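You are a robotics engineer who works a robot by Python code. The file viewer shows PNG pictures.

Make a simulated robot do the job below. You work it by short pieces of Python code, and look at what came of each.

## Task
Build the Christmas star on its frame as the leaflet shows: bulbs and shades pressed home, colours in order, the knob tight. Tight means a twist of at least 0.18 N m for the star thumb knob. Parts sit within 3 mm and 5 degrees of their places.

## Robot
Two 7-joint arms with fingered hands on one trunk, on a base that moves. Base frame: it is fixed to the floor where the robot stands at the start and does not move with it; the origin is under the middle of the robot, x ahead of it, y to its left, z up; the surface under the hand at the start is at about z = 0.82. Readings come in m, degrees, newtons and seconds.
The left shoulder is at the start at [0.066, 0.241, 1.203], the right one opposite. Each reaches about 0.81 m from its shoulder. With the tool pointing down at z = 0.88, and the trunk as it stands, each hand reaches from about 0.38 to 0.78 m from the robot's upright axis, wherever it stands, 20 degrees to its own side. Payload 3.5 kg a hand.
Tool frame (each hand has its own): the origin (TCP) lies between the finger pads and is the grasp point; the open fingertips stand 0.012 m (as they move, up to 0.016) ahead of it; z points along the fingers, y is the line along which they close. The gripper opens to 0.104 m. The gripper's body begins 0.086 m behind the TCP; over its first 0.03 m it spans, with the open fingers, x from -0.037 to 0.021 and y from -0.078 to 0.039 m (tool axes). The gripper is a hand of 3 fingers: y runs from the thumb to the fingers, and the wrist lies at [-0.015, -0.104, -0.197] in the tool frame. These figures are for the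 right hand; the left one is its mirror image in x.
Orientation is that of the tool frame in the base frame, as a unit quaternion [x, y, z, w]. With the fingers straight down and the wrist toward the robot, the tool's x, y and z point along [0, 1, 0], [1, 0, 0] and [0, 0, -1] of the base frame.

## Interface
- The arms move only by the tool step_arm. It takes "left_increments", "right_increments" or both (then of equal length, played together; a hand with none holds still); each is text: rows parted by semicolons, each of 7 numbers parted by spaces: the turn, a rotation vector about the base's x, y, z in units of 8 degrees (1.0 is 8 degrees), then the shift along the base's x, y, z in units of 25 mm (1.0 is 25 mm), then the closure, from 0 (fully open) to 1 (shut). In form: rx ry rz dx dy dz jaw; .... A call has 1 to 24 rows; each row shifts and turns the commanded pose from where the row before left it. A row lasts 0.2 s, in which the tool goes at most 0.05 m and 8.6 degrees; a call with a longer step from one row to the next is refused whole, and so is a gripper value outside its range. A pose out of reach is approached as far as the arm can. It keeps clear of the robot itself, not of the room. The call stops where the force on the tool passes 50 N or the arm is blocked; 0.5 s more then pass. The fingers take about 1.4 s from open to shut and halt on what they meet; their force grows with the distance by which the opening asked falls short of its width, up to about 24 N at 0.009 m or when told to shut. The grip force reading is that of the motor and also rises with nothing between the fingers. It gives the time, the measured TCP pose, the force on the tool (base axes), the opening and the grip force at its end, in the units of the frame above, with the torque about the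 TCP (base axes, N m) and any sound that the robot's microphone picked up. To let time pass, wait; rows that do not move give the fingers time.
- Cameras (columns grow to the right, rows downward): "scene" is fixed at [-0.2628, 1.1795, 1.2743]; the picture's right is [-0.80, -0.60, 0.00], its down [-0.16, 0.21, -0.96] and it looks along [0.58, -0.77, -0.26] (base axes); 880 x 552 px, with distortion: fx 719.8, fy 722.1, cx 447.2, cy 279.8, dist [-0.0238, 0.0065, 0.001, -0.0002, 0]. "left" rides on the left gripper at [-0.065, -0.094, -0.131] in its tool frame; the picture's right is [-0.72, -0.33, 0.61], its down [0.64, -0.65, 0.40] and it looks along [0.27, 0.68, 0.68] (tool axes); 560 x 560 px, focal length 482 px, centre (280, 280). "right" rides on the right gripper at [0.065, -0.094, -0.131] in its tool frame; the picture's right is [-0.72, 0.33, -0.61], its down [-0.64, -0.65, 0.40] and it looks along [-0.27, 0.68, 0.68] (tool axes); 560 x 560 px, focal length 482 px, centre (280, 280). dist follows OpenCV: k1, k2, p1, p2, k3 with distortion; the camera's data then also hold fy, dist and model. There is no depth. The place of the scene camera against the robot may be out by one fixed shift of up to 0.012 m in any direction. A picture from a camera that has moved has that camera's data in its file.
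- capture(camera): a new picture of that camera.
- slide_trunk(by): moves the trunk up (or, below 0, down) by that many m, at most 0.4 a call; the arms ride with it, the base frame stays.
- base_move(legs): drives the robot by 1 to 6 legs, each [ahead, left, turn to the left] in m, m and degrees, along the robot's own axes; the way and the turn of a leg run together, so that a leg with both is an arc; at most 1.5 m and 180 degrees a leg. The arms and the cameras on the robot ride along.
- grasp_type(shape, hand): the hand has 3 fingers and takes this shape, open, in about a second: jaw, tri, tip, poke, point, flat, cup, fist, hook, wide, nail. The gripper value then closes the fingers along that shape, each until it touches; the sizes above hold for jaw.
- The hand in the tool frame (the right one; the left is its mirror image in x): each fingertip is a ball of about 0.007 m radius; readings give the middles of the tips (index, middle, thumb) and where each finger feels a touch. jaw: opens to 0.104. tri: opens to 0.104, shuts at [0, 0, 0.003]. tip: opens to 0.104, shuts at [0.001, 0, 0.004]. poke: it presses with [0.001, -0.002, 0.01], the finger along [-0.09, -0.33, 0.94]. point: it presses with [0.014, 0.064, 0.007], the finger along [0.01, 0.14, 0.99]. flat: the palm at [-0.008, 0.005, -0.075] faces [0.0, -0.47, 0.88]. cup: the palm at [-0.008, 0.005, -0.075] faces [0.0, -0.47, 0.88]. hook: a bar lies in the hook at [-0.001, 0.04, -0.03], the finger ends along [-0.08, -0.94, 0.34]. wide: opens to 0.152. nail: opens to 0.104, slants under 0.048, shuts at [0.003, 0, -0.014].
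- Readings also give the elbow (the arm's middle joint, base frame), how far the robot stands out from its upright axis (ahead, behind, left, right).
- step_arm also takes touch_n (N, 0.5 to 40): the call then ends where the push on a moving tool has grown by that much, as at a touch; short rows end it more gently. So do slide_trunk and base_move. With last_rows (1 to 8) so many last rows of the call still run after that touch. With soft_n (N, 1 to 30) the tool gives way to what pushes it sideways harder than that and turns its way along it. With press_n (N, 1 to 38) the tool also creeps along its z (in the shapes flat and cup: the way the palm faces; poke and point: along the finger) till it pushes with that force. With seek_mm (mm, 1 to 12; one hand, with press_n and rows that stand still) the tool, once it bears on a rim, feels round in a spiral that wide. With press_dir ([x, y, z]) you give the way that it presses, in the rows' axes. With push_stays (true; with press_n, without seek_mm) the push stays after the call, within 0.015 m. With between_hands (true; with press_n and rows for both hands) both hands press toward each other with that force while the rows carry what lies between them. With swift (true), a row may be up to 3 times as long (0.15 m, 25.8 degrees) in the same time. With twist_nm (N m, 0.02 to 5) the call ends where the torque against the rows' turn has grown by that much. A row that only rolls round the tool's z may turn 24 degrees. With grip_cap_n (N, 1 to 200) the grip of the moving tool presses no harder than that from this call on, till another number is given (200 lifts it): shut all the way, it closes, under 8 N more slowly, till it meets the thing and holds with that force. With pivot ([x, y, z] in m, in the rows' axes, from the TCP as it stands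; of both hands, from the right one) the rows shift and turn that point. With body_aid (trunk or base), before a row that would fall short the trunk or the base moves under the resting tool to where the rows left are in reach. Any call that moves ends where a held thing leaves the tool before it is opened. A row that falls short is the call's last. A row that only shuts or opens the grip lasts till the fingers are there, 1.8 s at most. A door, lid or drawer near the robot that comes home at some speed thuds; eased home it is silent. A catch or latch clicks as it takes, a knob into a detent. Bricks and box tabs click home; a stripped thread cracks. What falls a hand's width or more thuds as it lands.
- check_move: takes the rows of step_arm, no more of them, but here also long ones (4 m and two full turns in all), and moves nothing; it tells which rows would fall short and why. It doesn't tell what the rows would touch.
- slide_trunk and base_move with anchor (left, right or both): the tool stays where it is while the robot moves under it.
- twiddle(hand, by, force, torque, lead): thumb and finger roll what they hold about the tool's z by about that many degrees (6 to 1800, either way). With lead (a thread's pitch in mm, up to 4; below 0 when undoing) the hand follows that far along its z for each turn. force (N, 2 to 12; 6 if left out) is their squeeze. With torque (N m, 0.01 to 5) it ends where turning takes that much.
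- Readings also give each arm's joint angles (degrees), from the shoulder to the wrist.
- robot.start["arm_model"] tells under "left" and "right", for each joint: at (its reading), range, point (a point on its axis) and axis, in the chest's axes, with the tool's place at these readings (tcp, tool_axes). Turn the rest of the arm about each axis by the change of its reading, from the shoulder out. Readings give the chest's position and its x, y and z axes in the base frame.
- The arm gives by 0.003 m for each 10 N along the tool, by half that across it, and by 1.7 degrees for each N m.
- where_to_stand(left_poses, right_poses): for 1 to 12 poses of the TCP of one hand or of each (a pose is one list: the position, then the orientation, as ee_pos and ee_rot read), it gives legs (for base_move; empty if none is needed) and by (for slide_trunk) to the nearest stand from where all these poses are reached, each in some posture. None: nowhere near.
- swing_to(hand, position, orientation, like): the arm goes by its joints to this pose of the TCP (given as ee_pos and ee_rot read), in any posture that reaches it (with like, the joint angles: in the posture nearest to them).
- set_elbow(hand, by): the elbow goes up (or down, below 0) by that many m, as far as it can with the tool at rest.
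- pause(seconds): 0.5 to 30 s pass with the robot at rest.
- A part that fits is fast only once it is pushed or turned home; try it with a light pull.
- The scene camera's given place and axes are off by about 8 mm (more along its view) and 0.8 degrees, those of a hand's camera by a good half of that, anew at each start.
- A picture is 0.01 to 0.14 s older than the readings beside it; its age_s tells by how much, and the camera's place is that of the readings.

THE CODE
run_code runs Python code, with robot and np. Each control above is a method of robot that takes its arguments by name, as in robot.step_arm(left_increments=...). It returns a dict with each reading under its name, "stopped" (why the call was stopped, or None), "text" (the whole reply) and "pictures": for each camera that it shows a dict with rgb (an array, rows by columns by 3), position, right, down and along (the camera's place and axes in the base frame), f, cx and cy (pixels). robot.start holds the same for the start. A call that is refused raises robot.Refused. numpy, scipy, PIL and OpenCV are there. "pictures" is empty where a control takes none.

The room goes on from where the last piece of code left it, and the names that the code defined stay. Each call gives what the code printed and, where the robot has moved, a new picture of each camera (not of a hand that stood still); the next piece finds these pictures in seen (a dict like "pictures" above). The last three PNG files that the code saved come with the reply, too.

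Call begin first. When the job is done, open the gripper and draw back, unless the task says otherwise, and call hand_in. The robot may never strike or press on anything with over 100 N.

Request:
begin()

```text
The code runs in /workdir/runs/start0.
t: 0.0
left_ee_pos: [0.3209, 0.496, 1.1324]
left_ee_rot: [0.707, 0.707, 0.0, 0.0]
left_wrist_force: [-1.1, -0.2, -0.4]
left_moment: [0.01, 0.02, -0.01]
left_finger_gap: 0.1037
left_grasp_force: 0.1
left_shape: jaw
left_fingertips: [[-0.0062, 0.0582, 0.0032], [0.0112, 0.0592, 0.0042], [-0.0002, -0.0592, 0.0019]]
left_joint angles: [-6.7, 65.6, 65.9, 121.3, 83.0, -108.1, 9.2]
left_elbow: [0.0504, 0.526, 1.099]
right_ee_pos: [0.5028, 0.0382, 1.239]
right_ee_rot: [0.708, 0.706, 0.0, 0.0]
right_wrist_force: [-0.3, 0.2, -0.8]
right_moment: [0.0, -0.02, 0.03]
right_finger_gap: 0.1033
right_grasp_force: 0.0
right_shape: jaw
right_fingertips: [[0.0061, 0.0583, 0.003], [-0.011, 0.0596, 0.0037], [-0.0001, -0.0586, 0.0021]]
right_joint angles: [108.2, -2.8, -56.0, 78.8, 54.0, -115.2, 65.2]
right_elbow: [0.3585, -0.2033, 1.2756]
trunk travel left (down, up): [-0.3, 0.454]
robot x, y, heading: [-0.0024, -0.0006, -0.2]
stands out: [0.579, 0.24, 0.59, 0.302]
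chest position: [0.0457, 0.0002, 1.2053]
chest axes: [[0.9919, 0.0, -0.1273], [0.0, 1.0, 0.0], [0.1273, 0.0, 0.9919]]
at 0 s; pictures: scene, right, left
```

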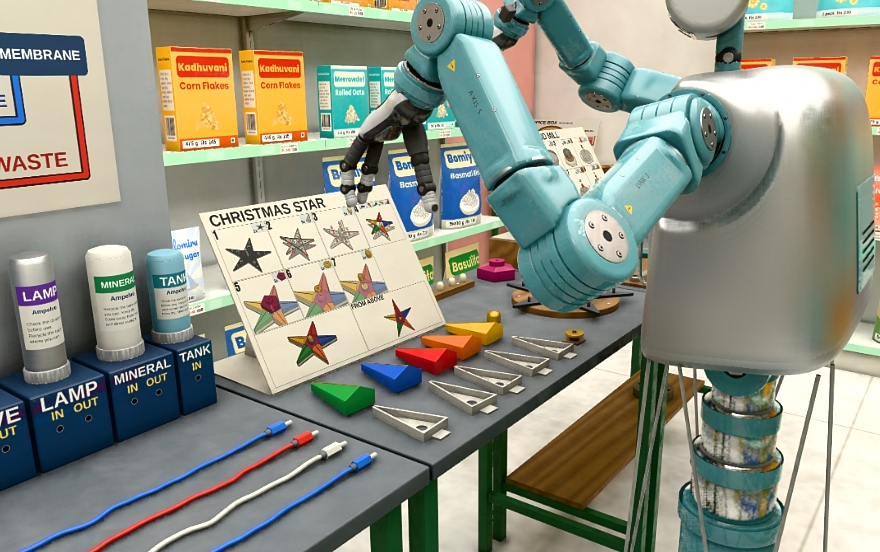

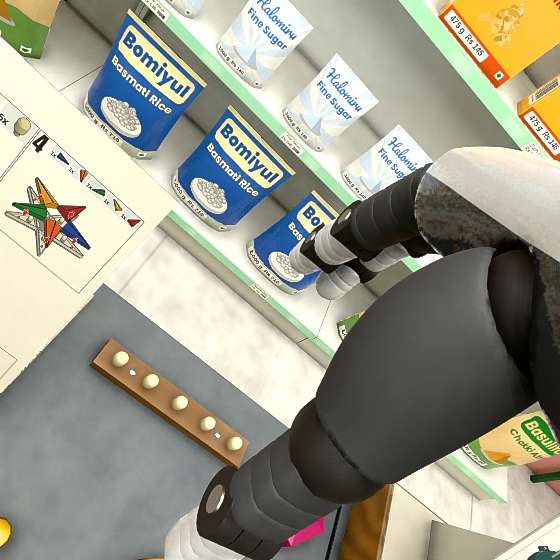

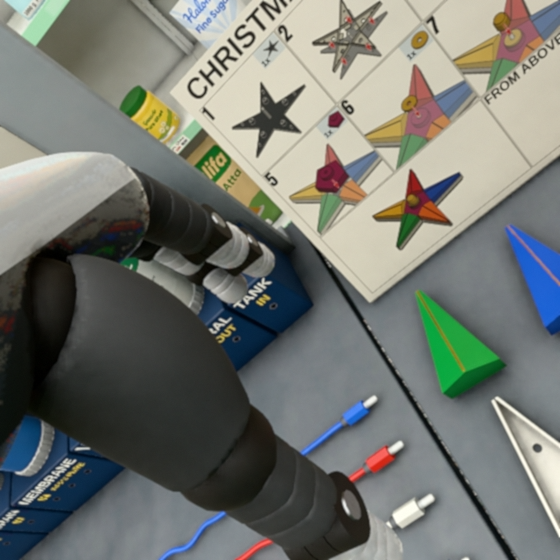

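```python
from PIL import Image
import cv2, os
print(os.getcwd())
S=robot.start
print([k for k in S])
for c,p in S['pictures'].items():
    print(c,{k:v for k,v in p.items() if k!='rgb'})
    Image.fromarray(p['rgb']).save(f'start_{c}.png')
print(S['arm_model'])
def crop(img,x0,y0,x1,y1,s,name):
    im=Image.fromarray(img[y0:y1,x0:x1]).resize((int((x1-x0)*s),int((y1-y0)*s)),Image.LANCZOS); im.save(name)
crop(S['pictures']['scene']['rgb'],190,170,470,400,4,'a.png')
crop(S['pictures']['scene']['rgb'],400,220,680,450,4,'b.png')
crop(S['pictures']['left']['rgb'],170,0,560,300,3,'c.png')
```

```text
/workdir/runs/start0
['stopped', 'text', 't', 'left_ee_pos', 'left_ee_rot', 'left_wrist_force', 'left_moment', 'left_finger_gap', 'left_grasp_force', 'left_shape', 'left_fingertips', 'left_joint angles', 'left_elbow', 'right_ee_pos', 'right_ee_rot', 'right_wrist_force', 'right_moment', 'right_finger_gap', 'right_grasp_force', 'right_shape', 'right_fingertips', 'right_joint angles', 'right_elbow', 'trunk travel left (down, up)', 'robot x, y, heading', 'stands out', 'chest position', 'chest axes', 'pictures', 'arm_model']
scene {'position': array([-0.2628,  1.1795,  1.2743]), 'right': array([-0.799 , -0.6014,  0.    ]), 'down': array([-0.1578,  0.2097, -0.9649]), 'along': array([ 0.5803, -0.7709, -0.2624]), 'f': 719.8, 'cx': 447.2, 'cy': 279.8, 'fy': 722.1, 'dist': array([-0.0238,  0.0065,  0.001 , -0.0002,  0.    ]), 'model': 'radial', 'age_s': 0.096}
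right {'position': array([0.4097, 0.1032, 1.3705]), 'right': array([ 0.3252, -0.7198,  0.6133]), 'down': array([-0.6527, -0.6402, -0.4051]), 'along': array([ 0.6842, -0.2687, -0.6781]), 'f': 481.7, 'cx': 280.0, 'cy': 280.0, 'age_s': 0.043}
left {'position': array([0.226 , 0.4313, 1.265 ]), 'right': array([-0.3257, -0.719 , -0.6139]), 'down': array([-0.6533,  0.6406, -0.4036]), 'along': array([ 0.6834,  0.2696, -0.6784]), 'f': 481.7, 'cx': 280.0, 'cy': 280.0, 'age_s': 0.022}
{'left': {'at': [-6.72, 65.58, 65.91, 121.33, 83.03, -108.1, 9.15], 'range': [[-66.0, 170.0], [-23.0, 147.0], [-147.0, 147.0], [2.0, 144.0], [-164.0, 164.0], [-115.0, 115.0], [-172.0, 172.0]], 'point': [[0.02, 0.1735, 0.0], [0.02, 0.2405, 0.0], [0.0156, 0.3229, -0.0371], [0.0199, 0.526, -0.1015], [0.0667, 0.5405, -0.0217], [0.1527, 0.5119, 0.1445], [0.1911, 0.5119, 0.1051]], 'axis': [[0.0, -1.0, 0.0], [0.9931, 0.0, -0.1169], [0.0483, -0.9106, 0.4105], [0.8632, -0.1687, -0.4759], [-0.4544, 0.1512, -0.8779], [-0.1137, -0.9873, -0.1111], [-0.6986, 0.0, 0.7155]], 'slides': [False, False, False, False, False, False, False], 'tcp': [0.2814, 0.4968, -0.0379], 'tool_axes': [[-0.0001, 1.0, 0.0], [0.9919, 0.0001, 0.1273], [0.1273, 0.0, -0.9919]]}, 'right': {'at': [108.22, -2.8, -56.0, 78.85, 54.02, -115.17, 65.21], 'range': [[-66.0, 170.0], [-23.0, 147.0], [-147.0, 147.0], [2.0, 144.0], [-164.0, 164.0], [-115.0, 115.0], [-172.0, 172.0]], 'point': [[0.02, -0.1735, 0.0], [0.02, -0.2405, 0.0], [0.1058, -0.2361, 0.0283], [0.3, -0.202, 0.1091], [0.3256, -0.132, 0.1657], [0.3208, 0.0236, 0.2734], [0.3592, 0.0236, 0.2341]], 'axis': [[0.0, -1.0, 0.0], [0.3127, 0.0, -0.9499], [0.9487, 0.0488, 0.3123], [-0.2333, -0.5585, 0.796], [-0.0258, 0.8219, 0.5691], [0.6495, -0.419, 0.6345], [0.6987, -0.0002, -0.7154]], 'slides': [False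, False, False, False, False, False, False], 'tcp': [0.4495, 0.0386, 0.0911], 'tool_axes': [[-0.0001, 1.0, -0.0004], [0.9918, 0.0002, 0.1275], [0.1275, -0.0003, -0.9918]]}}
at 0 s; pictures: a.png, b.png, c.png
```

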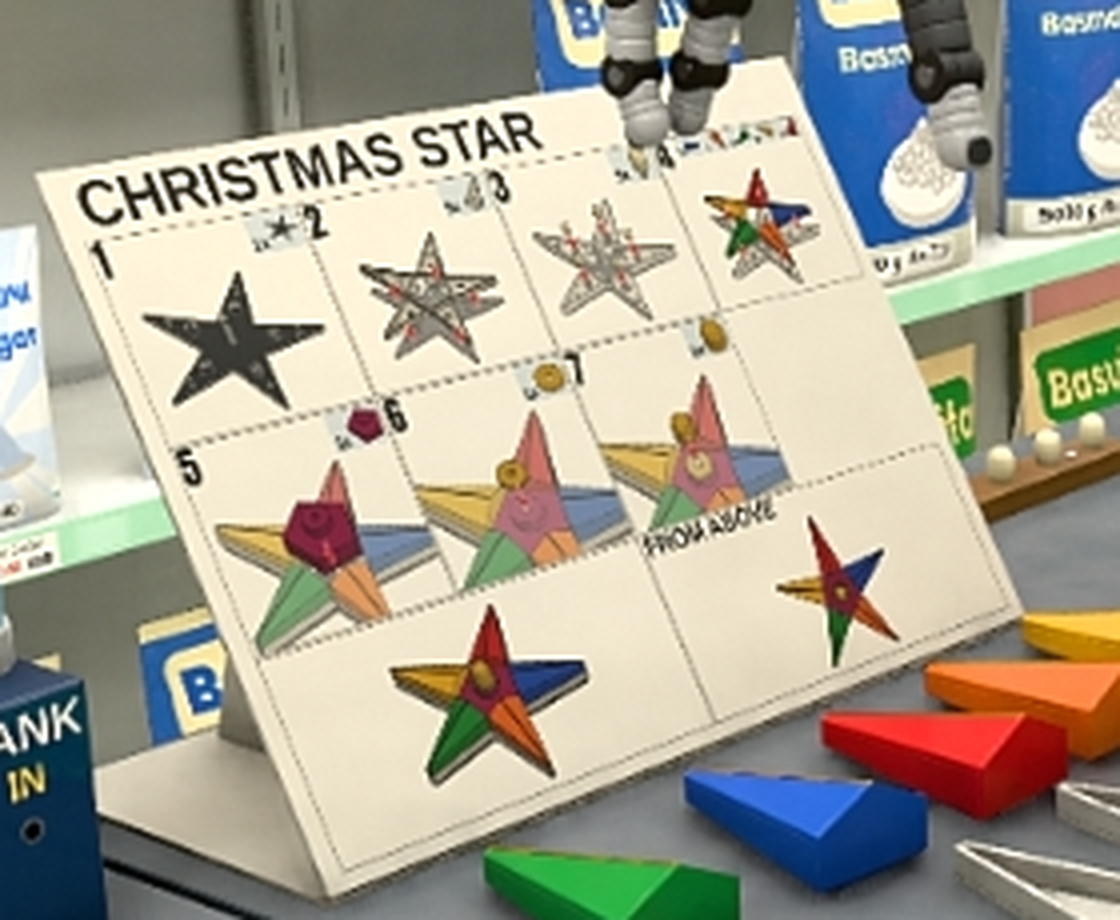

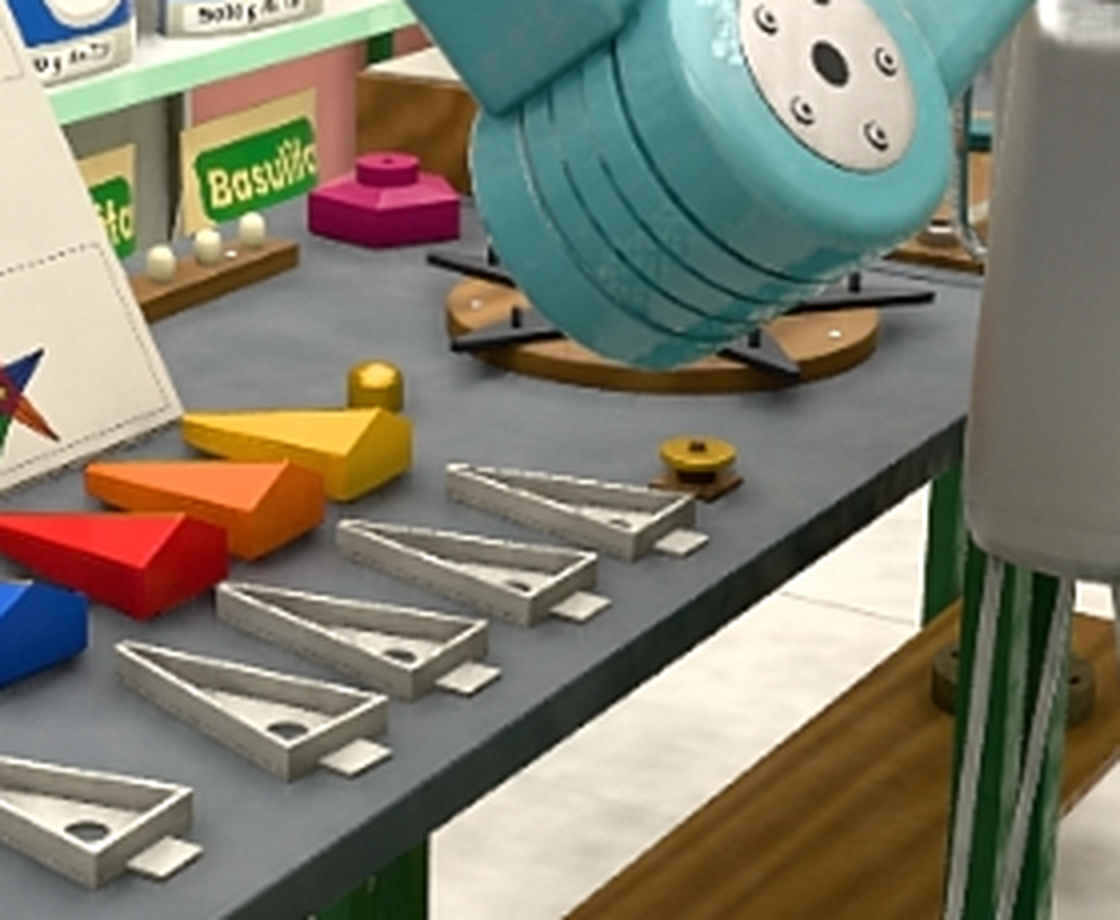

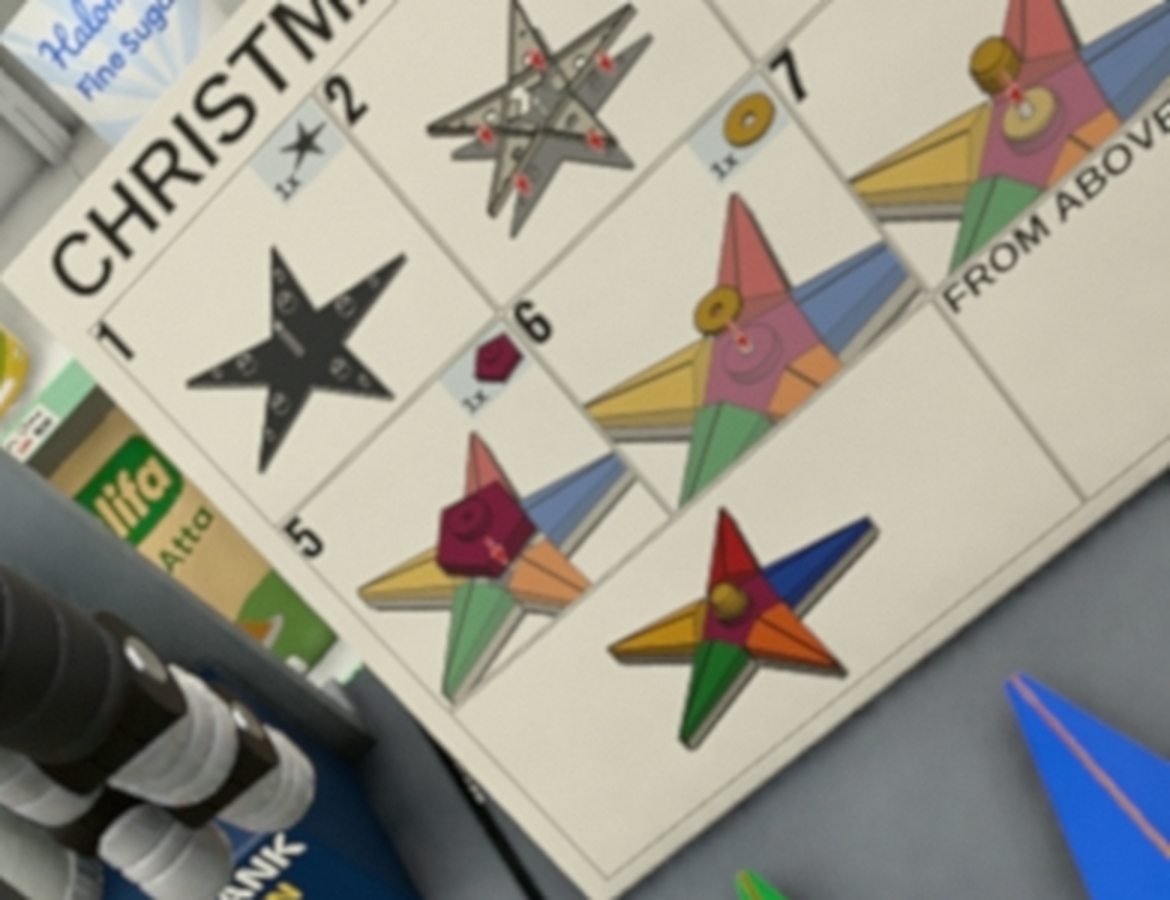

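```python
from scipy.spatial.transform import Rotation as Rot
import time, json
np.set_printoptions(precision=4,suppress=True,linewidth=160)
def ray(p,u,v):
    fy=p.get('fy',p['f'])
    if p.get('dist') is not None:
        K=np.array([[p['f'],0,p['cx']],[0,fy,p['cy']],[0,0,1.]])
        x,y=cv2.undistortPoints(np.array([[[u,v]]],float),K,np.array(p['dist'],float))[0,0]
    else:
        x=(u-p['cx'])/p['f']; y=(v-p['cy'])/fy
    d=np.array(p['along'])+x*np.array(p['right'])+y*np.array(p['down'])
    return np.array(p['position'],float),d/np.linalg.norm(d)
def onz(p,u,v,z):
    o,d=ray(p,u,v); return o+d*(z-o[2])/d[2]
def proj(p,X):
    X=np.atleast_2d(np.array(X,float))-np.array(p['position'])
    M=np.array([p['right'],p['down'],p['along']]); c=X@M.T
    x=c[:,0]/c[:,2]; y=c[:,1]/c[:,2]
    if p.get('dist') is not None:
        k1,k2,p1,p2,k3=p['dist']; r2=x*x+y*y; f=1+k1*r2+k2*r2*r2+k3*r2**3
        x,y=x*f+2*p1*x*y+p2*(r2+2*x*x), y*f+p1*(r2+2*y*y)+2*p2*x*y
    return np.stack([p['cx']+p['f']*x,p['cy']+p.get('fy',p['f'])*y],1)
def tri(obs):
    A=np.zeros((3,3));b=np.zeros(3)
    for p,u,v in obs:
        o,d=ray(p,u,v); M=np.eye(3)-np.outer(d,d); A+=M; b+=M@o
    X=np.linalg.solve(A,b)
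    return X,[ (proj(p,X)[0]-[u,v]).round(1) for p,u,v in obs]
sc=S['pictures']['scene']
for n,(u,v,z) in dict(green_tip=(312,392,.82),green_b=(347,416,.82),tray1tip=(373,413,.82),tray1c=(423,441,.82),tray5c=(558,359,.82),tray5tip=(512,345,.82),washer=(574,340,.82),knob=(494,322,.82),hub=(496,278,.82),base=(566,306,.82),leafL=(272,395,.82),leafR=(445,323,.82),edge1=(431,465,.82),edge2=(640,324,.82),bulb=(463,285,.83)).items():
    print(n,onz(sc,u,v,z))
r=S['pictures']['right']
for u,v in [(120,358),(151,381),(179,403),(207,424),(234,443)]: print(onz(r,u,v,.845))
```

```text
green_tip [0.5149 0.4908 0.82  ]
green_b [0.4136 0.5177 0.82  ]
tray1tip [0.3907 0.4883 0.82  ]
tray1c [0.2809 0.5104 0.82  ]
tray5c [0.2799 0.1426 0.82  ]
tray5tip [0.3794 0.1317 0.82  ]
washer [0.302  0.0407 0.82  ]
knob [0.477  0.0426 0.82  ]
hub [ 0.6572 -0.2397  0.82  ]
base [ 0.4133 -0.1382  0.82  ]
leafL [0.5551 0.5351 0.82  ]
leafR [0.5508 0.1059 0.82  ]
edge1 [0.234  0.5529 0.82  ]
edge2 [ 0.2406 -0.1198  0.82  ]
bulb [ 0.6636 -0.1114  0.83  ]
[0.6707 0.0293 0.845 ]
[ 0.6705 -0.0159  0.845 ]
[ 0.6691 -0.0592  0.845 ]
[ 0.6688 -0.1035  0.845 ]
[ 0.6697 -0.1474  0.845 ]
at 0 s; pictures: none, as the robot has not moved
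```

```python
ST={'r':dict(S)}
JAW={'left':0.0,'right':0.0}
def upd(r):
    for k,v in r.items():
        if k!='pictures': ST['r'][k]=v
    return r
def pose(h):
    r=ST['r']; return np.array(r[h+'_ee_pos'],float),Rot.from_quat(r[h+'_ee_rot'])
R0=Rot.from_matrix(np.array([[0,1,0],[1,0,0],[0,0,-1.]]).T)
def RD(yaw=0,pitch=0,roll=0):
    # tool down, turned by yaw about base z; pitch>0: fingers lean along +tool y (ahead)
    return Rot.from_euler('z',yaw,degrees=True)*Rot.from_euler('y',-pitch,degrees=True)*Rot.from_euler('x',roll,degrees=True)*R0
def fmt(rows): return '; '.join(' '.join(f'{x:.5f}' for x in r) for r in rows)
def mkrows(p0,Ra,p1,Rb,jaw,step=0.03,astep=7.0,n=None):
    dp=np.array(p1,float)-p0; rv=(Rb*Ra.inv()).as_rotvec(degrees=True)
    if n is None: n=max(1,int(np.ceil(max(np.linalg.norm(dp)/step,np.linalg.norm(rv)/astep))))
    return [list(rv/n/8)+list(dp/n/0.025)+[jaw] for i in range(n)]
def brief(h,r=None):
    r=r or ST['r']; p,R=pose(h); M=R.as_matrix()
    yaw=np.degrees(np.arctan2(M[1,1],M[0,1]))
    print(h,'t',r.get('t'),'pos',p,'yaw %.1f'%yaw,'z',M[:,2].round(3),'F',r[h+'_wrist_force'],'M',r[h+'_moment'],'gap',r[h+'_finger_gap'],'gf',r[h+'_grasp_force'],'stopped',r.get('stopped'))
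def step(h,rows,**kw):
    r=robot.step_arm(**{h+'_increments':fmt(rows)},**kw); JAW[h]=rows[-1][6]
    return upd(r)
def move(h,p=None,R=None,jaw=None,st=0.03,astep=7.0,n=None,quiet=False,**kw):
    p0,Ra=pose(h)
    if p is None: p=p0
    if R is None: R=Ra
    if jaw is None: jaw=JAW[h]
    rows=mkrows(p0,Ra,p,R,jaw,st,astep,n)
    for i in range(0,len(rows),24):
        r=step(h,rows[i:i+24],**kw)
        if r['stopped']: break
    if not quiet: brief(h,r)
    return r
def check(h,p,R):
    p0,Ra=pose(h)
    r=robot.check_move(**{h+'_increments':fmt(mkrows(p0,Ra,p,R,JAW[h],n=8))})
    return r['text']
PICS={}
def cap(c,name=None):
    r=robot.capture(camera=c); p=r['pictures'][c]
    if c!='scene':
        p['tcp']=pose(c)
    if name: PICS[name]=p
    return p
print(check('right',[0.36,-0.10,1.02],RD(0)))
print(check('right',[0.33,-0.10,1.02],RD(0,-20)))
```

```text
right hand would fall short: row 8 (row 8: joint 4 at its end (1 is at the shoulder); short by 0.009 m and 0.0 degrees; the last pose is in reach with the trunk moved by 0.05 m; with body_aid the robot looks for a place from which the rows are in reach)
right fingertips at the last pose, as now bent (base frame): [[0.419, -0.094, 1.017], [0.42, -0.111, 1.016], [0.302, -0.1, 1.018]]
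every row is in reach
right fingertips at the last pose, as now bent (base frame): [[0.384, -0.094, 0.997], [0.385, -0.111, 0.996], [0.274, -0.1, 1.038]]
at 0 s; pictures: scene
```

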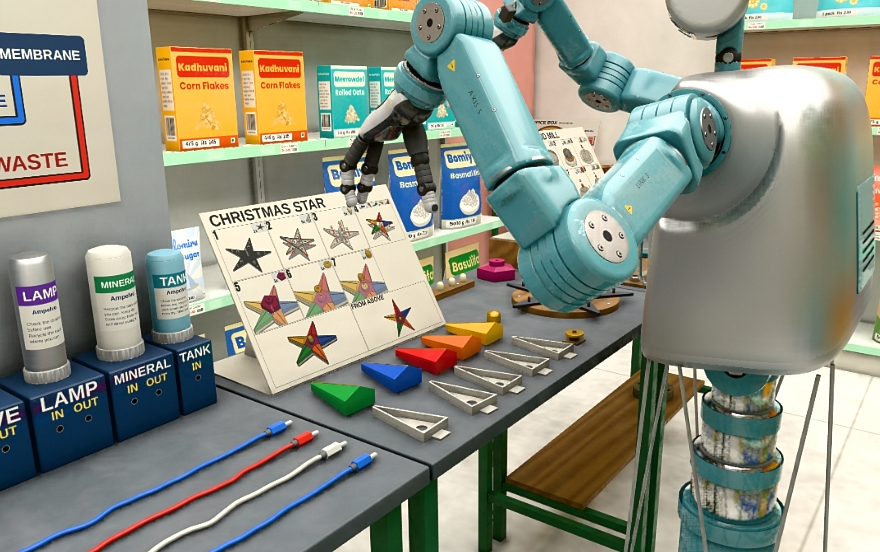

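```python
r=move('right',[0.33,-0.13,1.02],RD(0,-20))
print(r['text'])
```

```text
right t 2.7 pos [ 0.3298 -0.1293  1.0193] yaw 0.1 z [-0.34   0.003 -0.94 ] F [0.2, -0.8, 0.3] M [0.03, 0.01, 0.02] gap 0.1036 gf 0.2 stopped None
t: 2.7
left_ee_pos: [0.3208, 0.4958, 1.1324]
left_ee_rot: [0.707, 0.707, 0.0, 0.0]
left_wrist_force: [-0.7, 0.3, -0.3]
left_moment: [0.01, 0.01, 0.01]
left_finger_gap: 0.1037
left_grasp_force: 0.0
left_shape: jaw
left_fingertips: [[-0.0062, 0.0582, 0.0032], [0.0112, 0.0592, 0.0042], [-0.0002, -0.0592, 0.0019]]
left_joint angles: [-6.3, 64.8, 64.9, 121.6, 82.2, -108.0, 8.8]
left_elbow: [0.0481, 0.5236, 1.105]
right_ee_pos: [0.3298, -0.1293, 1.0193]
right_ee_rot: [0.696, 0.697, -0.121, -0.123]
right_wrist_force: [0.2, -0.8, 0.3]
right_moment: [0.03, 0.01, 0.02]
right_finger_gap: 0.1036
right_grasp_force: 0.2
right_shape: jaw
right_fingertips: [[0.0061, 0.0583, 0.003], [-0.011, 0.0596, 0.0037], [-0.0001, -0.0586, 0.0021]]
right_joint angles: [100.6, 43.0, -85.4, 139.6, 80.0, -94.4, 95.8]
right_elbow: [0.3064, -0.4257, 1.2279]
right joints allow a turn about the tool's z of: [130.0, -250.0]
trunk travel left (down, up): [-0.3, 0.454]
robot x, y, heading: [-0.0024, -0.0006, -0.2]
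stands out: [0.415, 0.24, 0.59, 0.488]
chest position: [0.0441, -0.0002, 1.2111]
chest axes: [[0.9923, 0.0, -0.1235], [0.0, 1.0, 0.0001], [0.1235, -0.0001, 0.9923]]
at 3 s; pictures: scene, right
```

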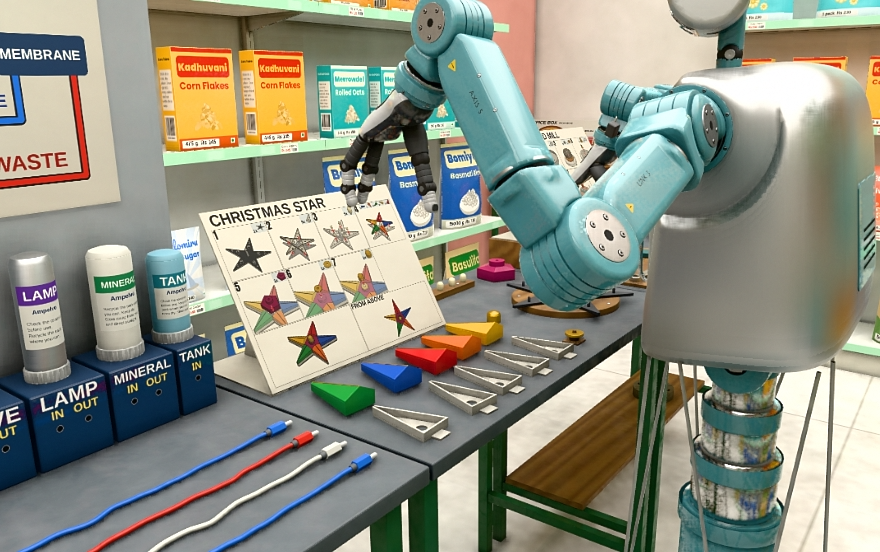

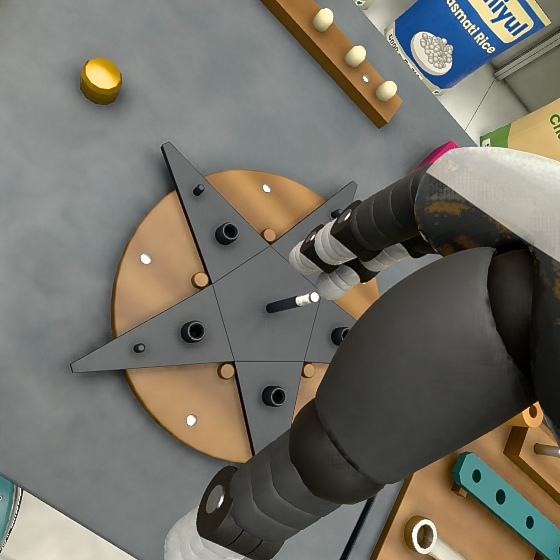

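```python
PICS['f0']=seen['right']
r=upd(robot.grasp_type(shape='flat',hand='right'))
p=cap('right','f1')
Image.fromarray(p['rgb']).resize((1120,1120),Image.LANCZOS).save('a.png')
```

```text
at 4 s; pictures: scene, right, a.png
```

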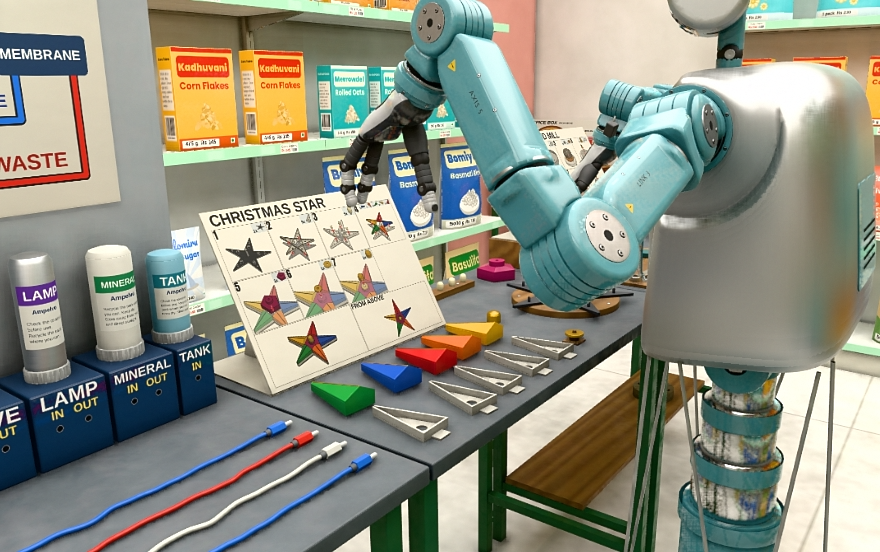

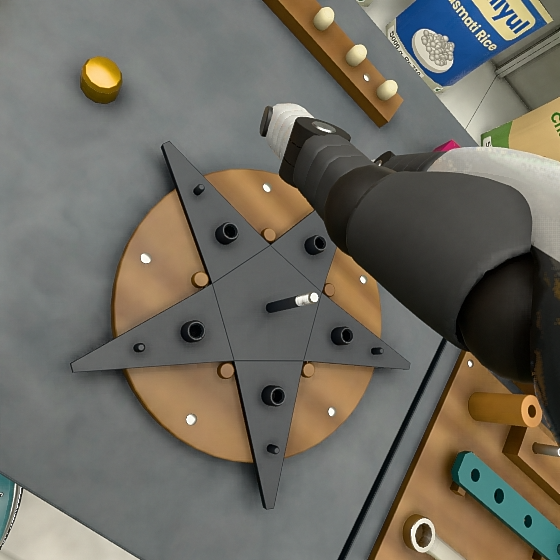

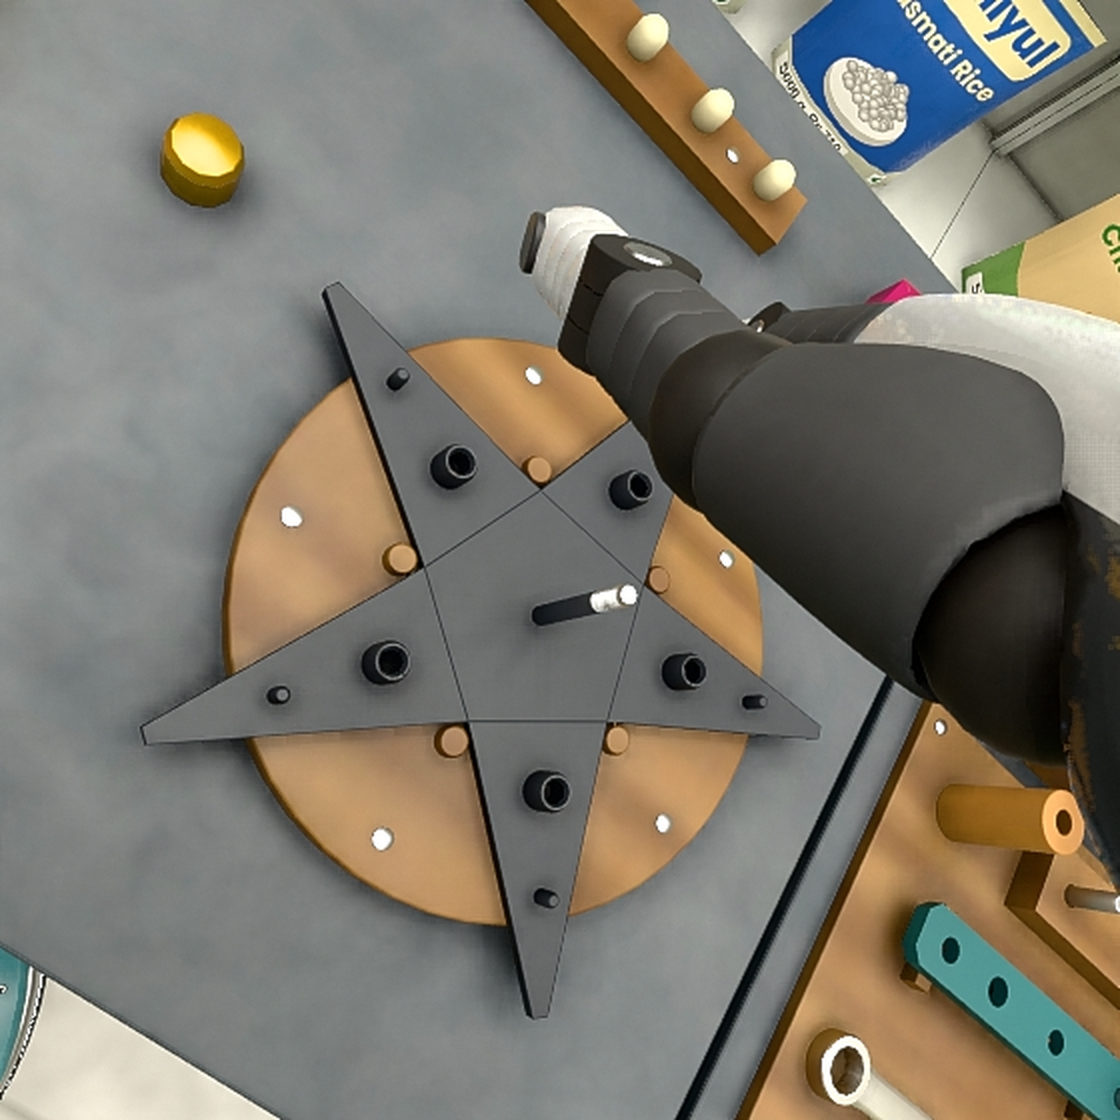

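```python
def save(p,name='a.png',s=2,box=None):
    im=p['rgb'] if isinstance(p,dict) else p
    if box: im=im[box[1]:box[3],box[0]:box[2]]
    Image.fromarray(im).resize((int(im.shape[1]*s),int(im.shape[0]*s)),Image.LANCZOS).save(name)
views={'f2':([0.36,-0.22,0.99],RD(45,-20)),'f3':([0.47,-0.22,0.99],RD(90,-20)),'f4':([0.33,-0.09,0.99],RD(-20,-15))}
for k,(p_,R_) in views.items(): print(k,check('right',p_,R_))
```

```text
f2 every row is in reach
right fingertips at the last pose, as now bent (base frame): [[0.419, -0.144, 0.978], [0.441, -0.153, 0.971], [0.37, -0.141, 1.014]]
f3 every row is in reach
right fingertips at the last pose, as now bent (base frame): [[0.459, -0.123, 0.978], [0.481, -0.114, 0.971], [0.422, -0.156, 1.014]]
f4 every row is in reach
right fingertips at the last pose, as now bent (base frame): [[0.424, -0.111, 0.987], [0.426, -0.135, 0.98], [0.403, -0.065, 1.019]]
at 4 s; pictures: scene
```

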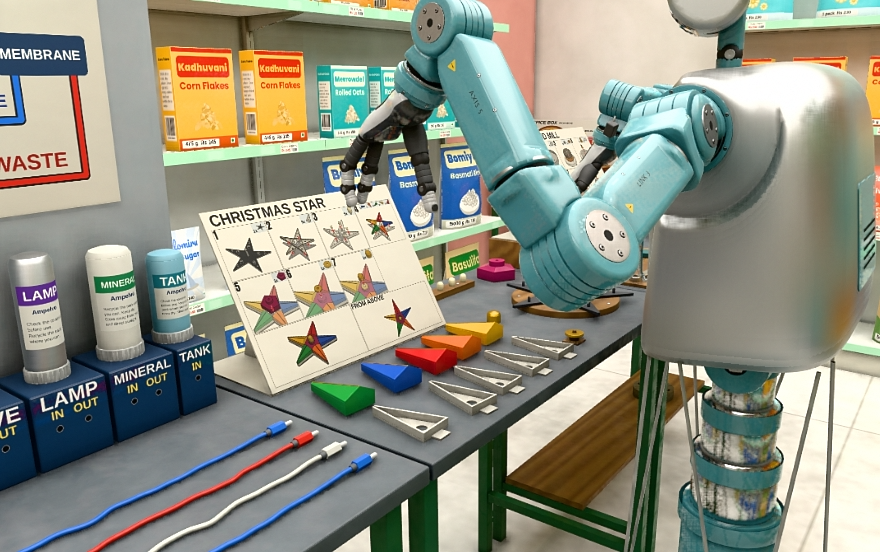

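```python
for k,nm in (('f4','a.png'),('f2','b.png'),('f3','c.png')):
    p_,R_=views[k]
    move('right',p_,R_)
    save(cap('right',k),nm,1.6)
```

```text
right t 4.7 pos [ 0.3293 -0.0884  0.9899] yaw -19.8 z [-0.239  0.089 -0.967] F [-0.4, -0.2, 0.2] M [-0.01, -0.02, -0.01] gap 0.0001 gf 0.0 stopped None
right t 7.1 pos [ 0.3611 -0.2233  0.9898] yaw 44.7 z [-0.243 -0.24  -0.94 ] F [1.0, 0.1, -0.6] M [-0.01, -0.01, -0.02] gap 0.0001 gf 0.0 stopped None
right t 8.9 pos [ 0.4705 -0.2175  0.9883] yaw 90.0 z [-0.002 -0.343 -0.939] F [-0.2, -0.3, 0.0] M [-0.02, 0.01, 0.04] gap 0.0001 gf 0.0 stopped None
at 9 s; pictures: scene, right, a.png, b.png, c.png
```

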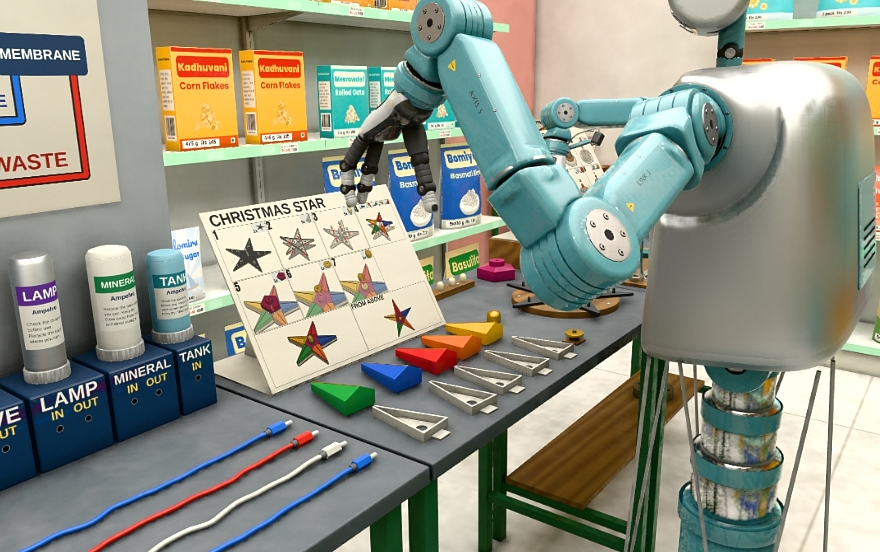

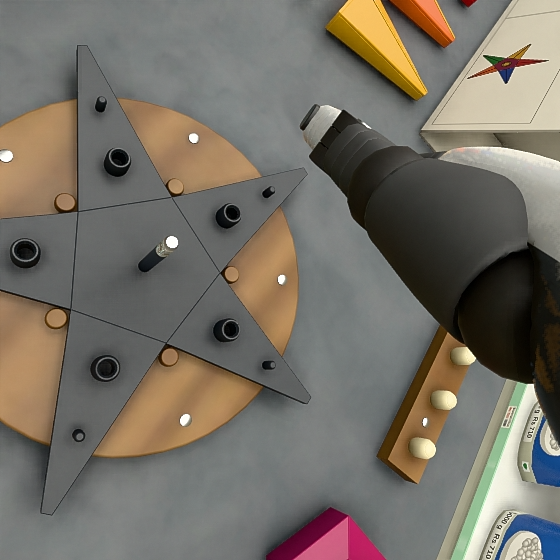

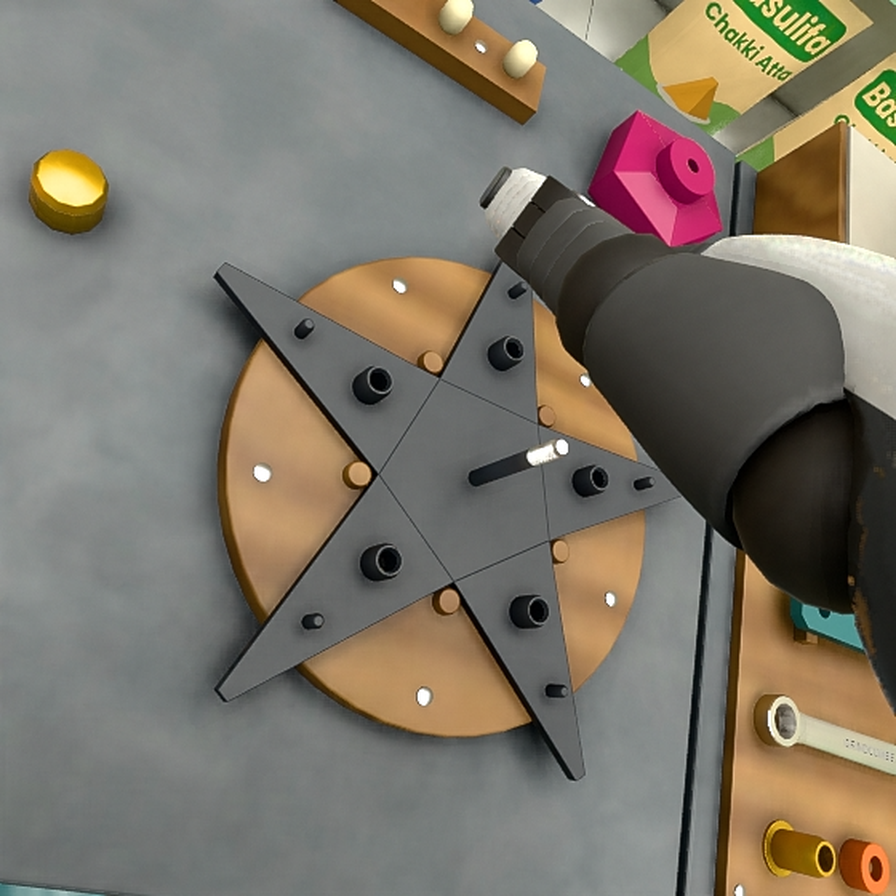

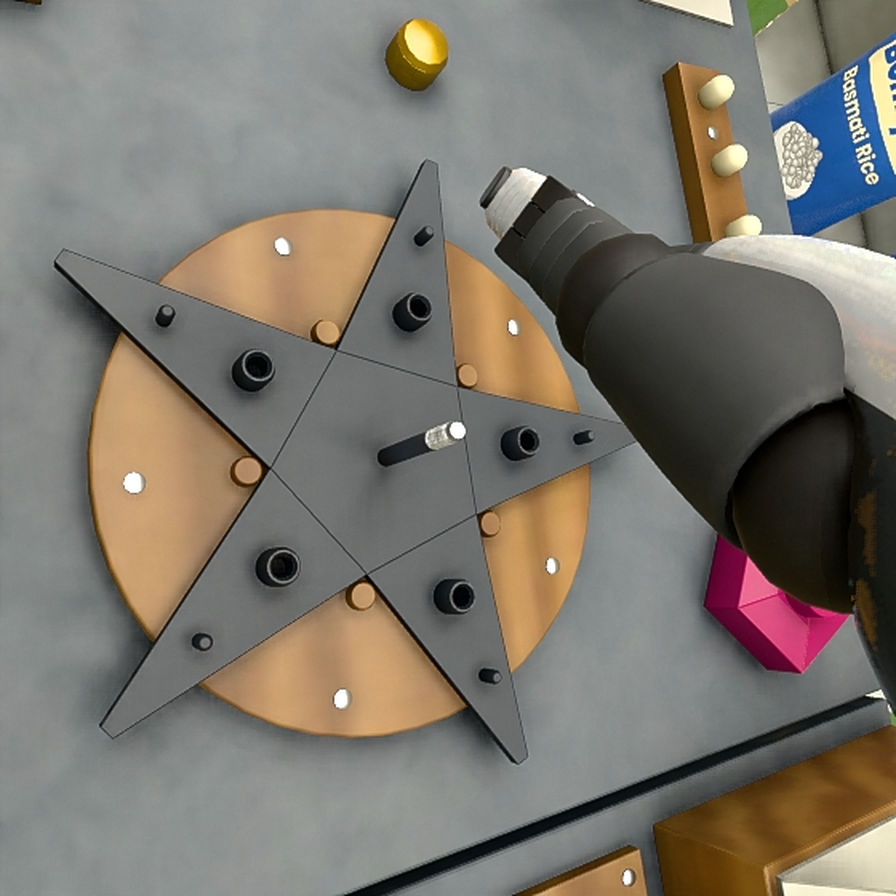

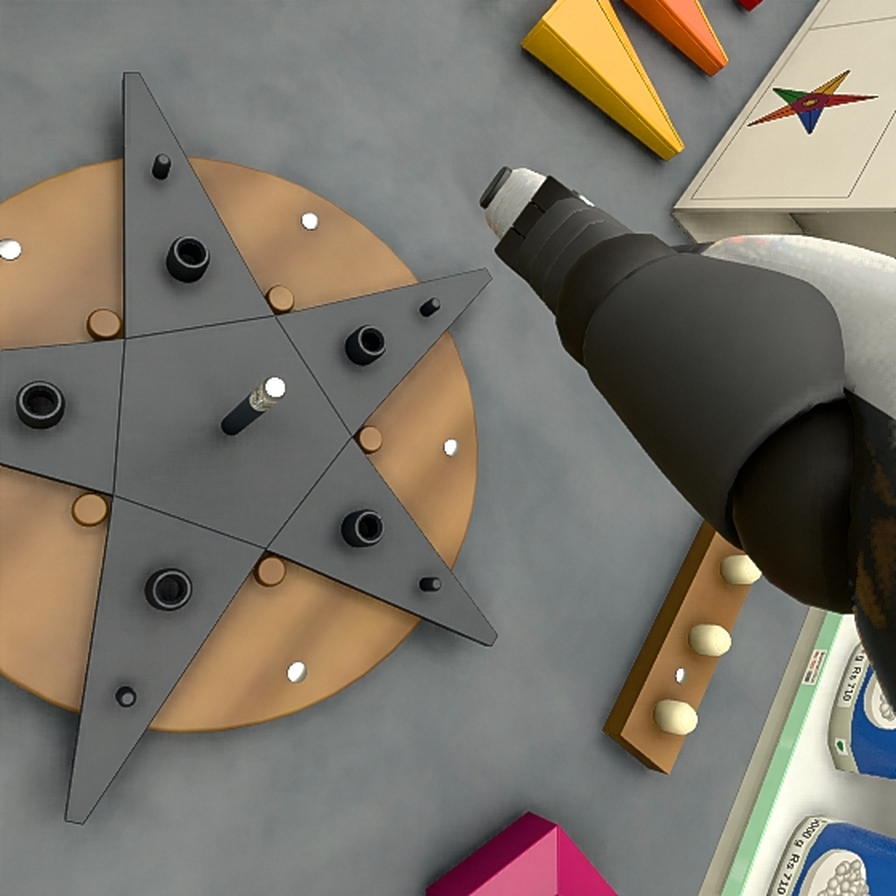

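```python
from scipy.optimize import least_squares
def blob(p,u,v,rad=9,thr=215):
    im=p['rgb'].astype(float).min(2); u0,v0=int(round(u)),int(round(v))
    y0,x0=max(0,v0-rad),max(0,u0-rad)
    w=np.clip((im[y0:v0+rad+1,x0:u0+rad+1]-150)/70,0,1)
    ys,xs=np.mgrid[y0:y0+w.shape[0],x0:x0+w.shape[1]]
    return (w*xs).sum()/w.sum(),(w*ys).sum()/w.sum()
f1=PICS['f1']
scr=[(533,375),(291,517),(382,838),(663,823),(726,559)]
pent=[(541,489),(426,567),(469,721),(609,721),(643,581)]
for u,v in scr+pent: 
    X=onz(f1,u/2,v/2,0.835); print(X,[ (proj(PICS[k],X)[0]*1.6).round() for k in ('f4','f2','f3')])
print(f1['position'],f1['tcp'][0],f1['tcp'][1].inv().apply(f1['position']-f1['tcp'][0]))
for k in ('f1','f2','f3','f4'):
    p=PICS[k]; print(p['tcp'][1].inv().apply(p['position']-p['tcp'][0]),p['tcp'][1].inv().apply(p['along']),p['tcp'][1].inv().apply(p['right']))
```

```text
[ 0.5025 -0.1158  0.835 ] [array([397., 289.]), array([513., 330.]), array([450., 452.])]
[ 0.3896 -0.0792  0.835 ] [array([260., 476.]), array([283., 250.]), array([309., 226.])]
[ 0.3202 -0.1751  0.835 ] [array([422., 698.]), array([135., 486.]), array([  9., 255.])]
[ 0.3898 -0.2714  0.835 ] [array([608., 601.]), array([342., 702.]), array([-26., 584.])]
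[ 0.5026 -0.2347  0.835 ] [array([583., 383.]), array([551., 569.]), array([296., 677.])]
[ 0.4657 -0.1471  0.835 ] [array([436., 380.]), array([458., 395.]), array([352., 452.])]
[ 0.4081 -0.1289  0.835 ] [array([375., 476.]), array([338., 360.]), array([273., 332.])]
[ 0.3724 -0.1774  0.835 ] [array([450., 583.]), array([272., 478.]), array([123., 355.])]
[ 0.4084 -0.2269  0.835 ] [array([546., 541.]), array([369., 585.]), array([112., 515.])]
[ 0.4661 -0.2066  0.835 ] [array([532., 423.]), array([478., 520.]), array([268., 564.])]
[ 0.2875 -0.0656  1.1767] [ 0.3309 -0.1307  1.0207] [ 0.0648 -0.0941 -0.1319]
[ 0.0648 -0.0941 -0.1319] [-0.2675  0.6823  0.6803] [-0.7206  0.3272 -0.6113]
[ 0.0657 -0.0932 -0.1311] [-0.2693  0.6843  0.6777] [-0.7175  0.3268 -0.6151]
[ 0.0646 -0.0942 -0.1317] [-0.2674  0.6847  0.6781] [-0.7186  0.3273 -0.6137]
[ 0.0662 -0.0941 -0.1337] [-0.2688  0.6834  0.6789] [-0.7192  0.3264 -0.6133]
at 9 s; pictures: none, as the robot has not moved
```

```python
def cap(c,name=None):
    r=robot.capture(camera=c); p=r['pictures'][c]
    if 'right_ee_pos' in r: upd(r)
    if c!='scene': p['tcp']=pose(c)
    p['cam']=c
    if name: PICS[name]=p
    return p
def h2(u,v,s): return ((u+0.5)/s-0.5,(v+0.5)/s-0.5)
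OBS=[]
def addobs(k,name,uv,s,isblob=False):
    u,v=h2(*uv,s)
    if isblob: u,v=blob(PICS[k],u,v)
    OBS.append((k,name,u,v))
for i,uv in enumerate(scr): addobs('f1',f's{i}',uv,2,True)
for i,uv in enumerate(pent): addobs('f1',f'p{i}',uv,2)
for i,uv in {0:(399,286),1:(262,473),2:(424,696),3:(610,599)}.items(): addobs('f4',f's{i}',uv,1.6,True)
for i,uv in {0:(513,327),1:(282,246),2:(134,482),3:(342,698),4:(551,565)}.items(): addobs('f2',f's{i}',uv,1.6,True)
for i,uv in {0:(450,447),1:(309,221),4:(296,672)}.items(): addobs('f3',f's{i}',uv,1.6,True)
for i,uv in {0:(441,378),1:(379,473),2:(454,581),3:(550,539)}.items(): addobs('f4',f'p{i}',uv,1.6)
for i,uv in {0:(458,387),1:(337,350),2:(271,468),3:(368,574),4:(477,515)}.items(): addobs('f2',f'p{i}',uv,1.6)
for i,uv in {0:(354,436),1:(275,316),2:(125,339),3:(114,495),4:(266,548)}.items(): addobs('f3',f'p{i}',uv,1.6)
addobs('f1','stud',(627,595),2); addobs('f4','stud',(561,447),1.6); addobs('f2','stud',(457,431),1.6); addobs('f3','stud',(275,387),1.6)
addobs('f1','bs',(732,156),2,False); addobs('f4','bs',(480,47),1.6); addobs('f3','bs',(680,675),1.6)
CAL={'right':np.zeros(6),'left':np.zeros(6)}
def corr(p,x):
    M=np.array([p['right'],p['down'],p['along']]).T
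    q=dict(p); q['position']=np.array(p['position'])+M@x[:3]
    M2=M@Rot.from_rotvec(x[3:6]).as_matrix()
    q['right'],q['down'],q['along']=M2.T
    return q
names=sorted({o[1] for o in OBS})
X0=np.array([tri([(PICS[k],u,v) for k,n_,u,v in OBS if n_==n])[0] for n in names])
def res(x):
    P={k:corr(PICS[k],x[:6]) for k in {o[0] for o in OBS}}
    X=x[6:].reshape(-1,3)
    e=[proj(P[k],X[names.index(n)])[0]-[u,v] for k,n,u,v in OBS]
    return np.concatenate(e+[x[:3]/0.004*0.5,x[3:6]/0.008*0.5])
x0=np.r_[np.zeros(6),X0.ravel()]
print('rms0',res(x0).std())
s=least_squares(res,x0,x_scale=0.001)
print('rms',s.fun.std(),s.x[:3],np.degrees(s.x[3:6]))
for n,a,b in zip(names,X0,s.x[6:].reshape(-1,3)): print(n,a,b)
for o,e in zip(OBS,s.fun[:-6].reshape(-1,2)): print(o[:2],e.round(1),end='; ')
```

```text
rms0 0.7438072481975803
rms 0.32543296058117765 [ 0.0049  0.0006 -0.0106] [ 0.2953  0.1962 -0.1087]
bs [ 0.67   -0.125   0.8382] [ 0.6706 -0.1249  0.8505]
p0 [ 0.4608 -0.1447  0.8449] [ 0.4611 -0.1454  0.8563]
p1 [ 0.405  -0.1266  0.8443] [ 0.405  -0.1274  0.8554]
p2 [ 0.3703 -0.1742  0.8442] [ 0.3704 -0.1752  0.8551]
p3 [ 0.4049 -0.2217  0.8452] [ 0.4052 -0.2227  0.8564]
p4 [ 0.4607 -0.2034  0.8436] [ 0.4612 -0.2042  0.8555]
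s0 [ 0.5003 -0.115   0.8382] [ 0.5007 -0.1155  0.8498]
s1 [ 0.3888 -0.0787  0.8379] [ 0.3886 -0.0792  0.8491]
s2 [ 0.3199 -0.1738  0.8377] [ 0.3195 -0.175   0.8489]
s3 [ 0.389  -0.2692  0.838 ] [ 0.3888 -0.2701  0.8501]
s4 [ 0.5001 -0.2329  0.8379] [ 0.5008 -0.2335  0.85  ]
stud [ 0.42   -0.174   0.9088] [ 0.4202 -0.1751  0.9198]
('f1', 's0') [-0.  -0.4]; ('f1', 's1') [-0.3 -0.5]; ('f1', 's2') [-0.1 -0.2]; ('f1', 's3') [0.1 0. ]; ('f1', 's4') [-0.1  0.1]; ('f1', 'p0') [ 0.2 -0.2]; ('f1', 'p1') [-0.5 -0.6]; ('f1', 'p2') [-0.2 -0.4]; ('f1', 'p3') [-0.3 -0.3]; ('f1', 'p4') [0.1 1. ]; ('f4', 's0') [0.1 0.4]; ('f4', 's1') [0.3 0.1]; ('f4', 's2') [0.1 0. ]; ('f4', 's3') [-0.2  0.3]; ('f2', 's0') [-0.   0.1]; ('f2', 's1') [0.1 0.1]; ('f2', 's2') [-0.1  0.1]; ('f2', 's3') [ 0.2 -0. ]; ('f2', 's4') [-0.   0.2]; ('f3', 's0') [ 0.1 -0. ]; ('f3', 's1') [-0.3 -0. ]; ('f3', 's4') [ 0.2 -0.1]; ('f4', 'p0') [-0.1  0.1]; ('f4', 'p1') [0.3 0.5]; ('f4', 'p2') [ 0.1 -0. ]; ('f4', 'p3') [0.  0.3]; ('f2', 'p0') [ 0.2 -0.5]; ('f2', 'p1') [0.3 0.3]; ('f2', 'p2') [0.  0.3]; ('f2', 'p3') [0.4 0.1]; ('f2', 'p4') [-0.2 -0.8]; ('f3', 'p0') [-0.6  0.2]; ('f3', 'p1') [-0.1 -0.1]; ('f3', 'p2') [-0.2 -0.2]; ('f3', 'p3') [-0.2 -0. ]; ('f3', 'p4') [0.4 0.5]; ('f1', 'stud') [ 0.3 -0.3]; ('f4', 'stud') [-0.   0.4]; ('f2', 'stud') [-0.1 -0.1]; ('f3', 'stud') [-0.   0.1]; ('f1', 'bs') [ 0.2 -0.7]; ('f4', 'bs') [-0.   0.7]; ('f3', 'bs') [0. 0.];
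at 9 s; pictures: none, as the robot has not moved
```

```python
upd(robot.grasp_type(shape='flat',hand='left'))
print(check('left',[0.42,0.45,1.0],RD(-20,15)))
move('left',[0.42,0.45,1.0],RD(-20,15))
save(cap('left','l1'),'a.png',2)
```

```text
every row is in reach
left fingertips at the last pose, as now bent (base frame): [[0.494, 0.411, 1.042], [0.511, 0.429, 1.039], [0.44, 0.393, 1.057]]
left t 11.5 pos [0.4198 0.4498 0.9993] yaw -19.8 z [ 0.242 -0.085 -0.967] F [0.2, -0.2, 0.1] M [-0.02, -0.02, -0.02] gap 0.0 gf 0.0 stopped None
at 12 s; pictures: scene, left, a.png
```

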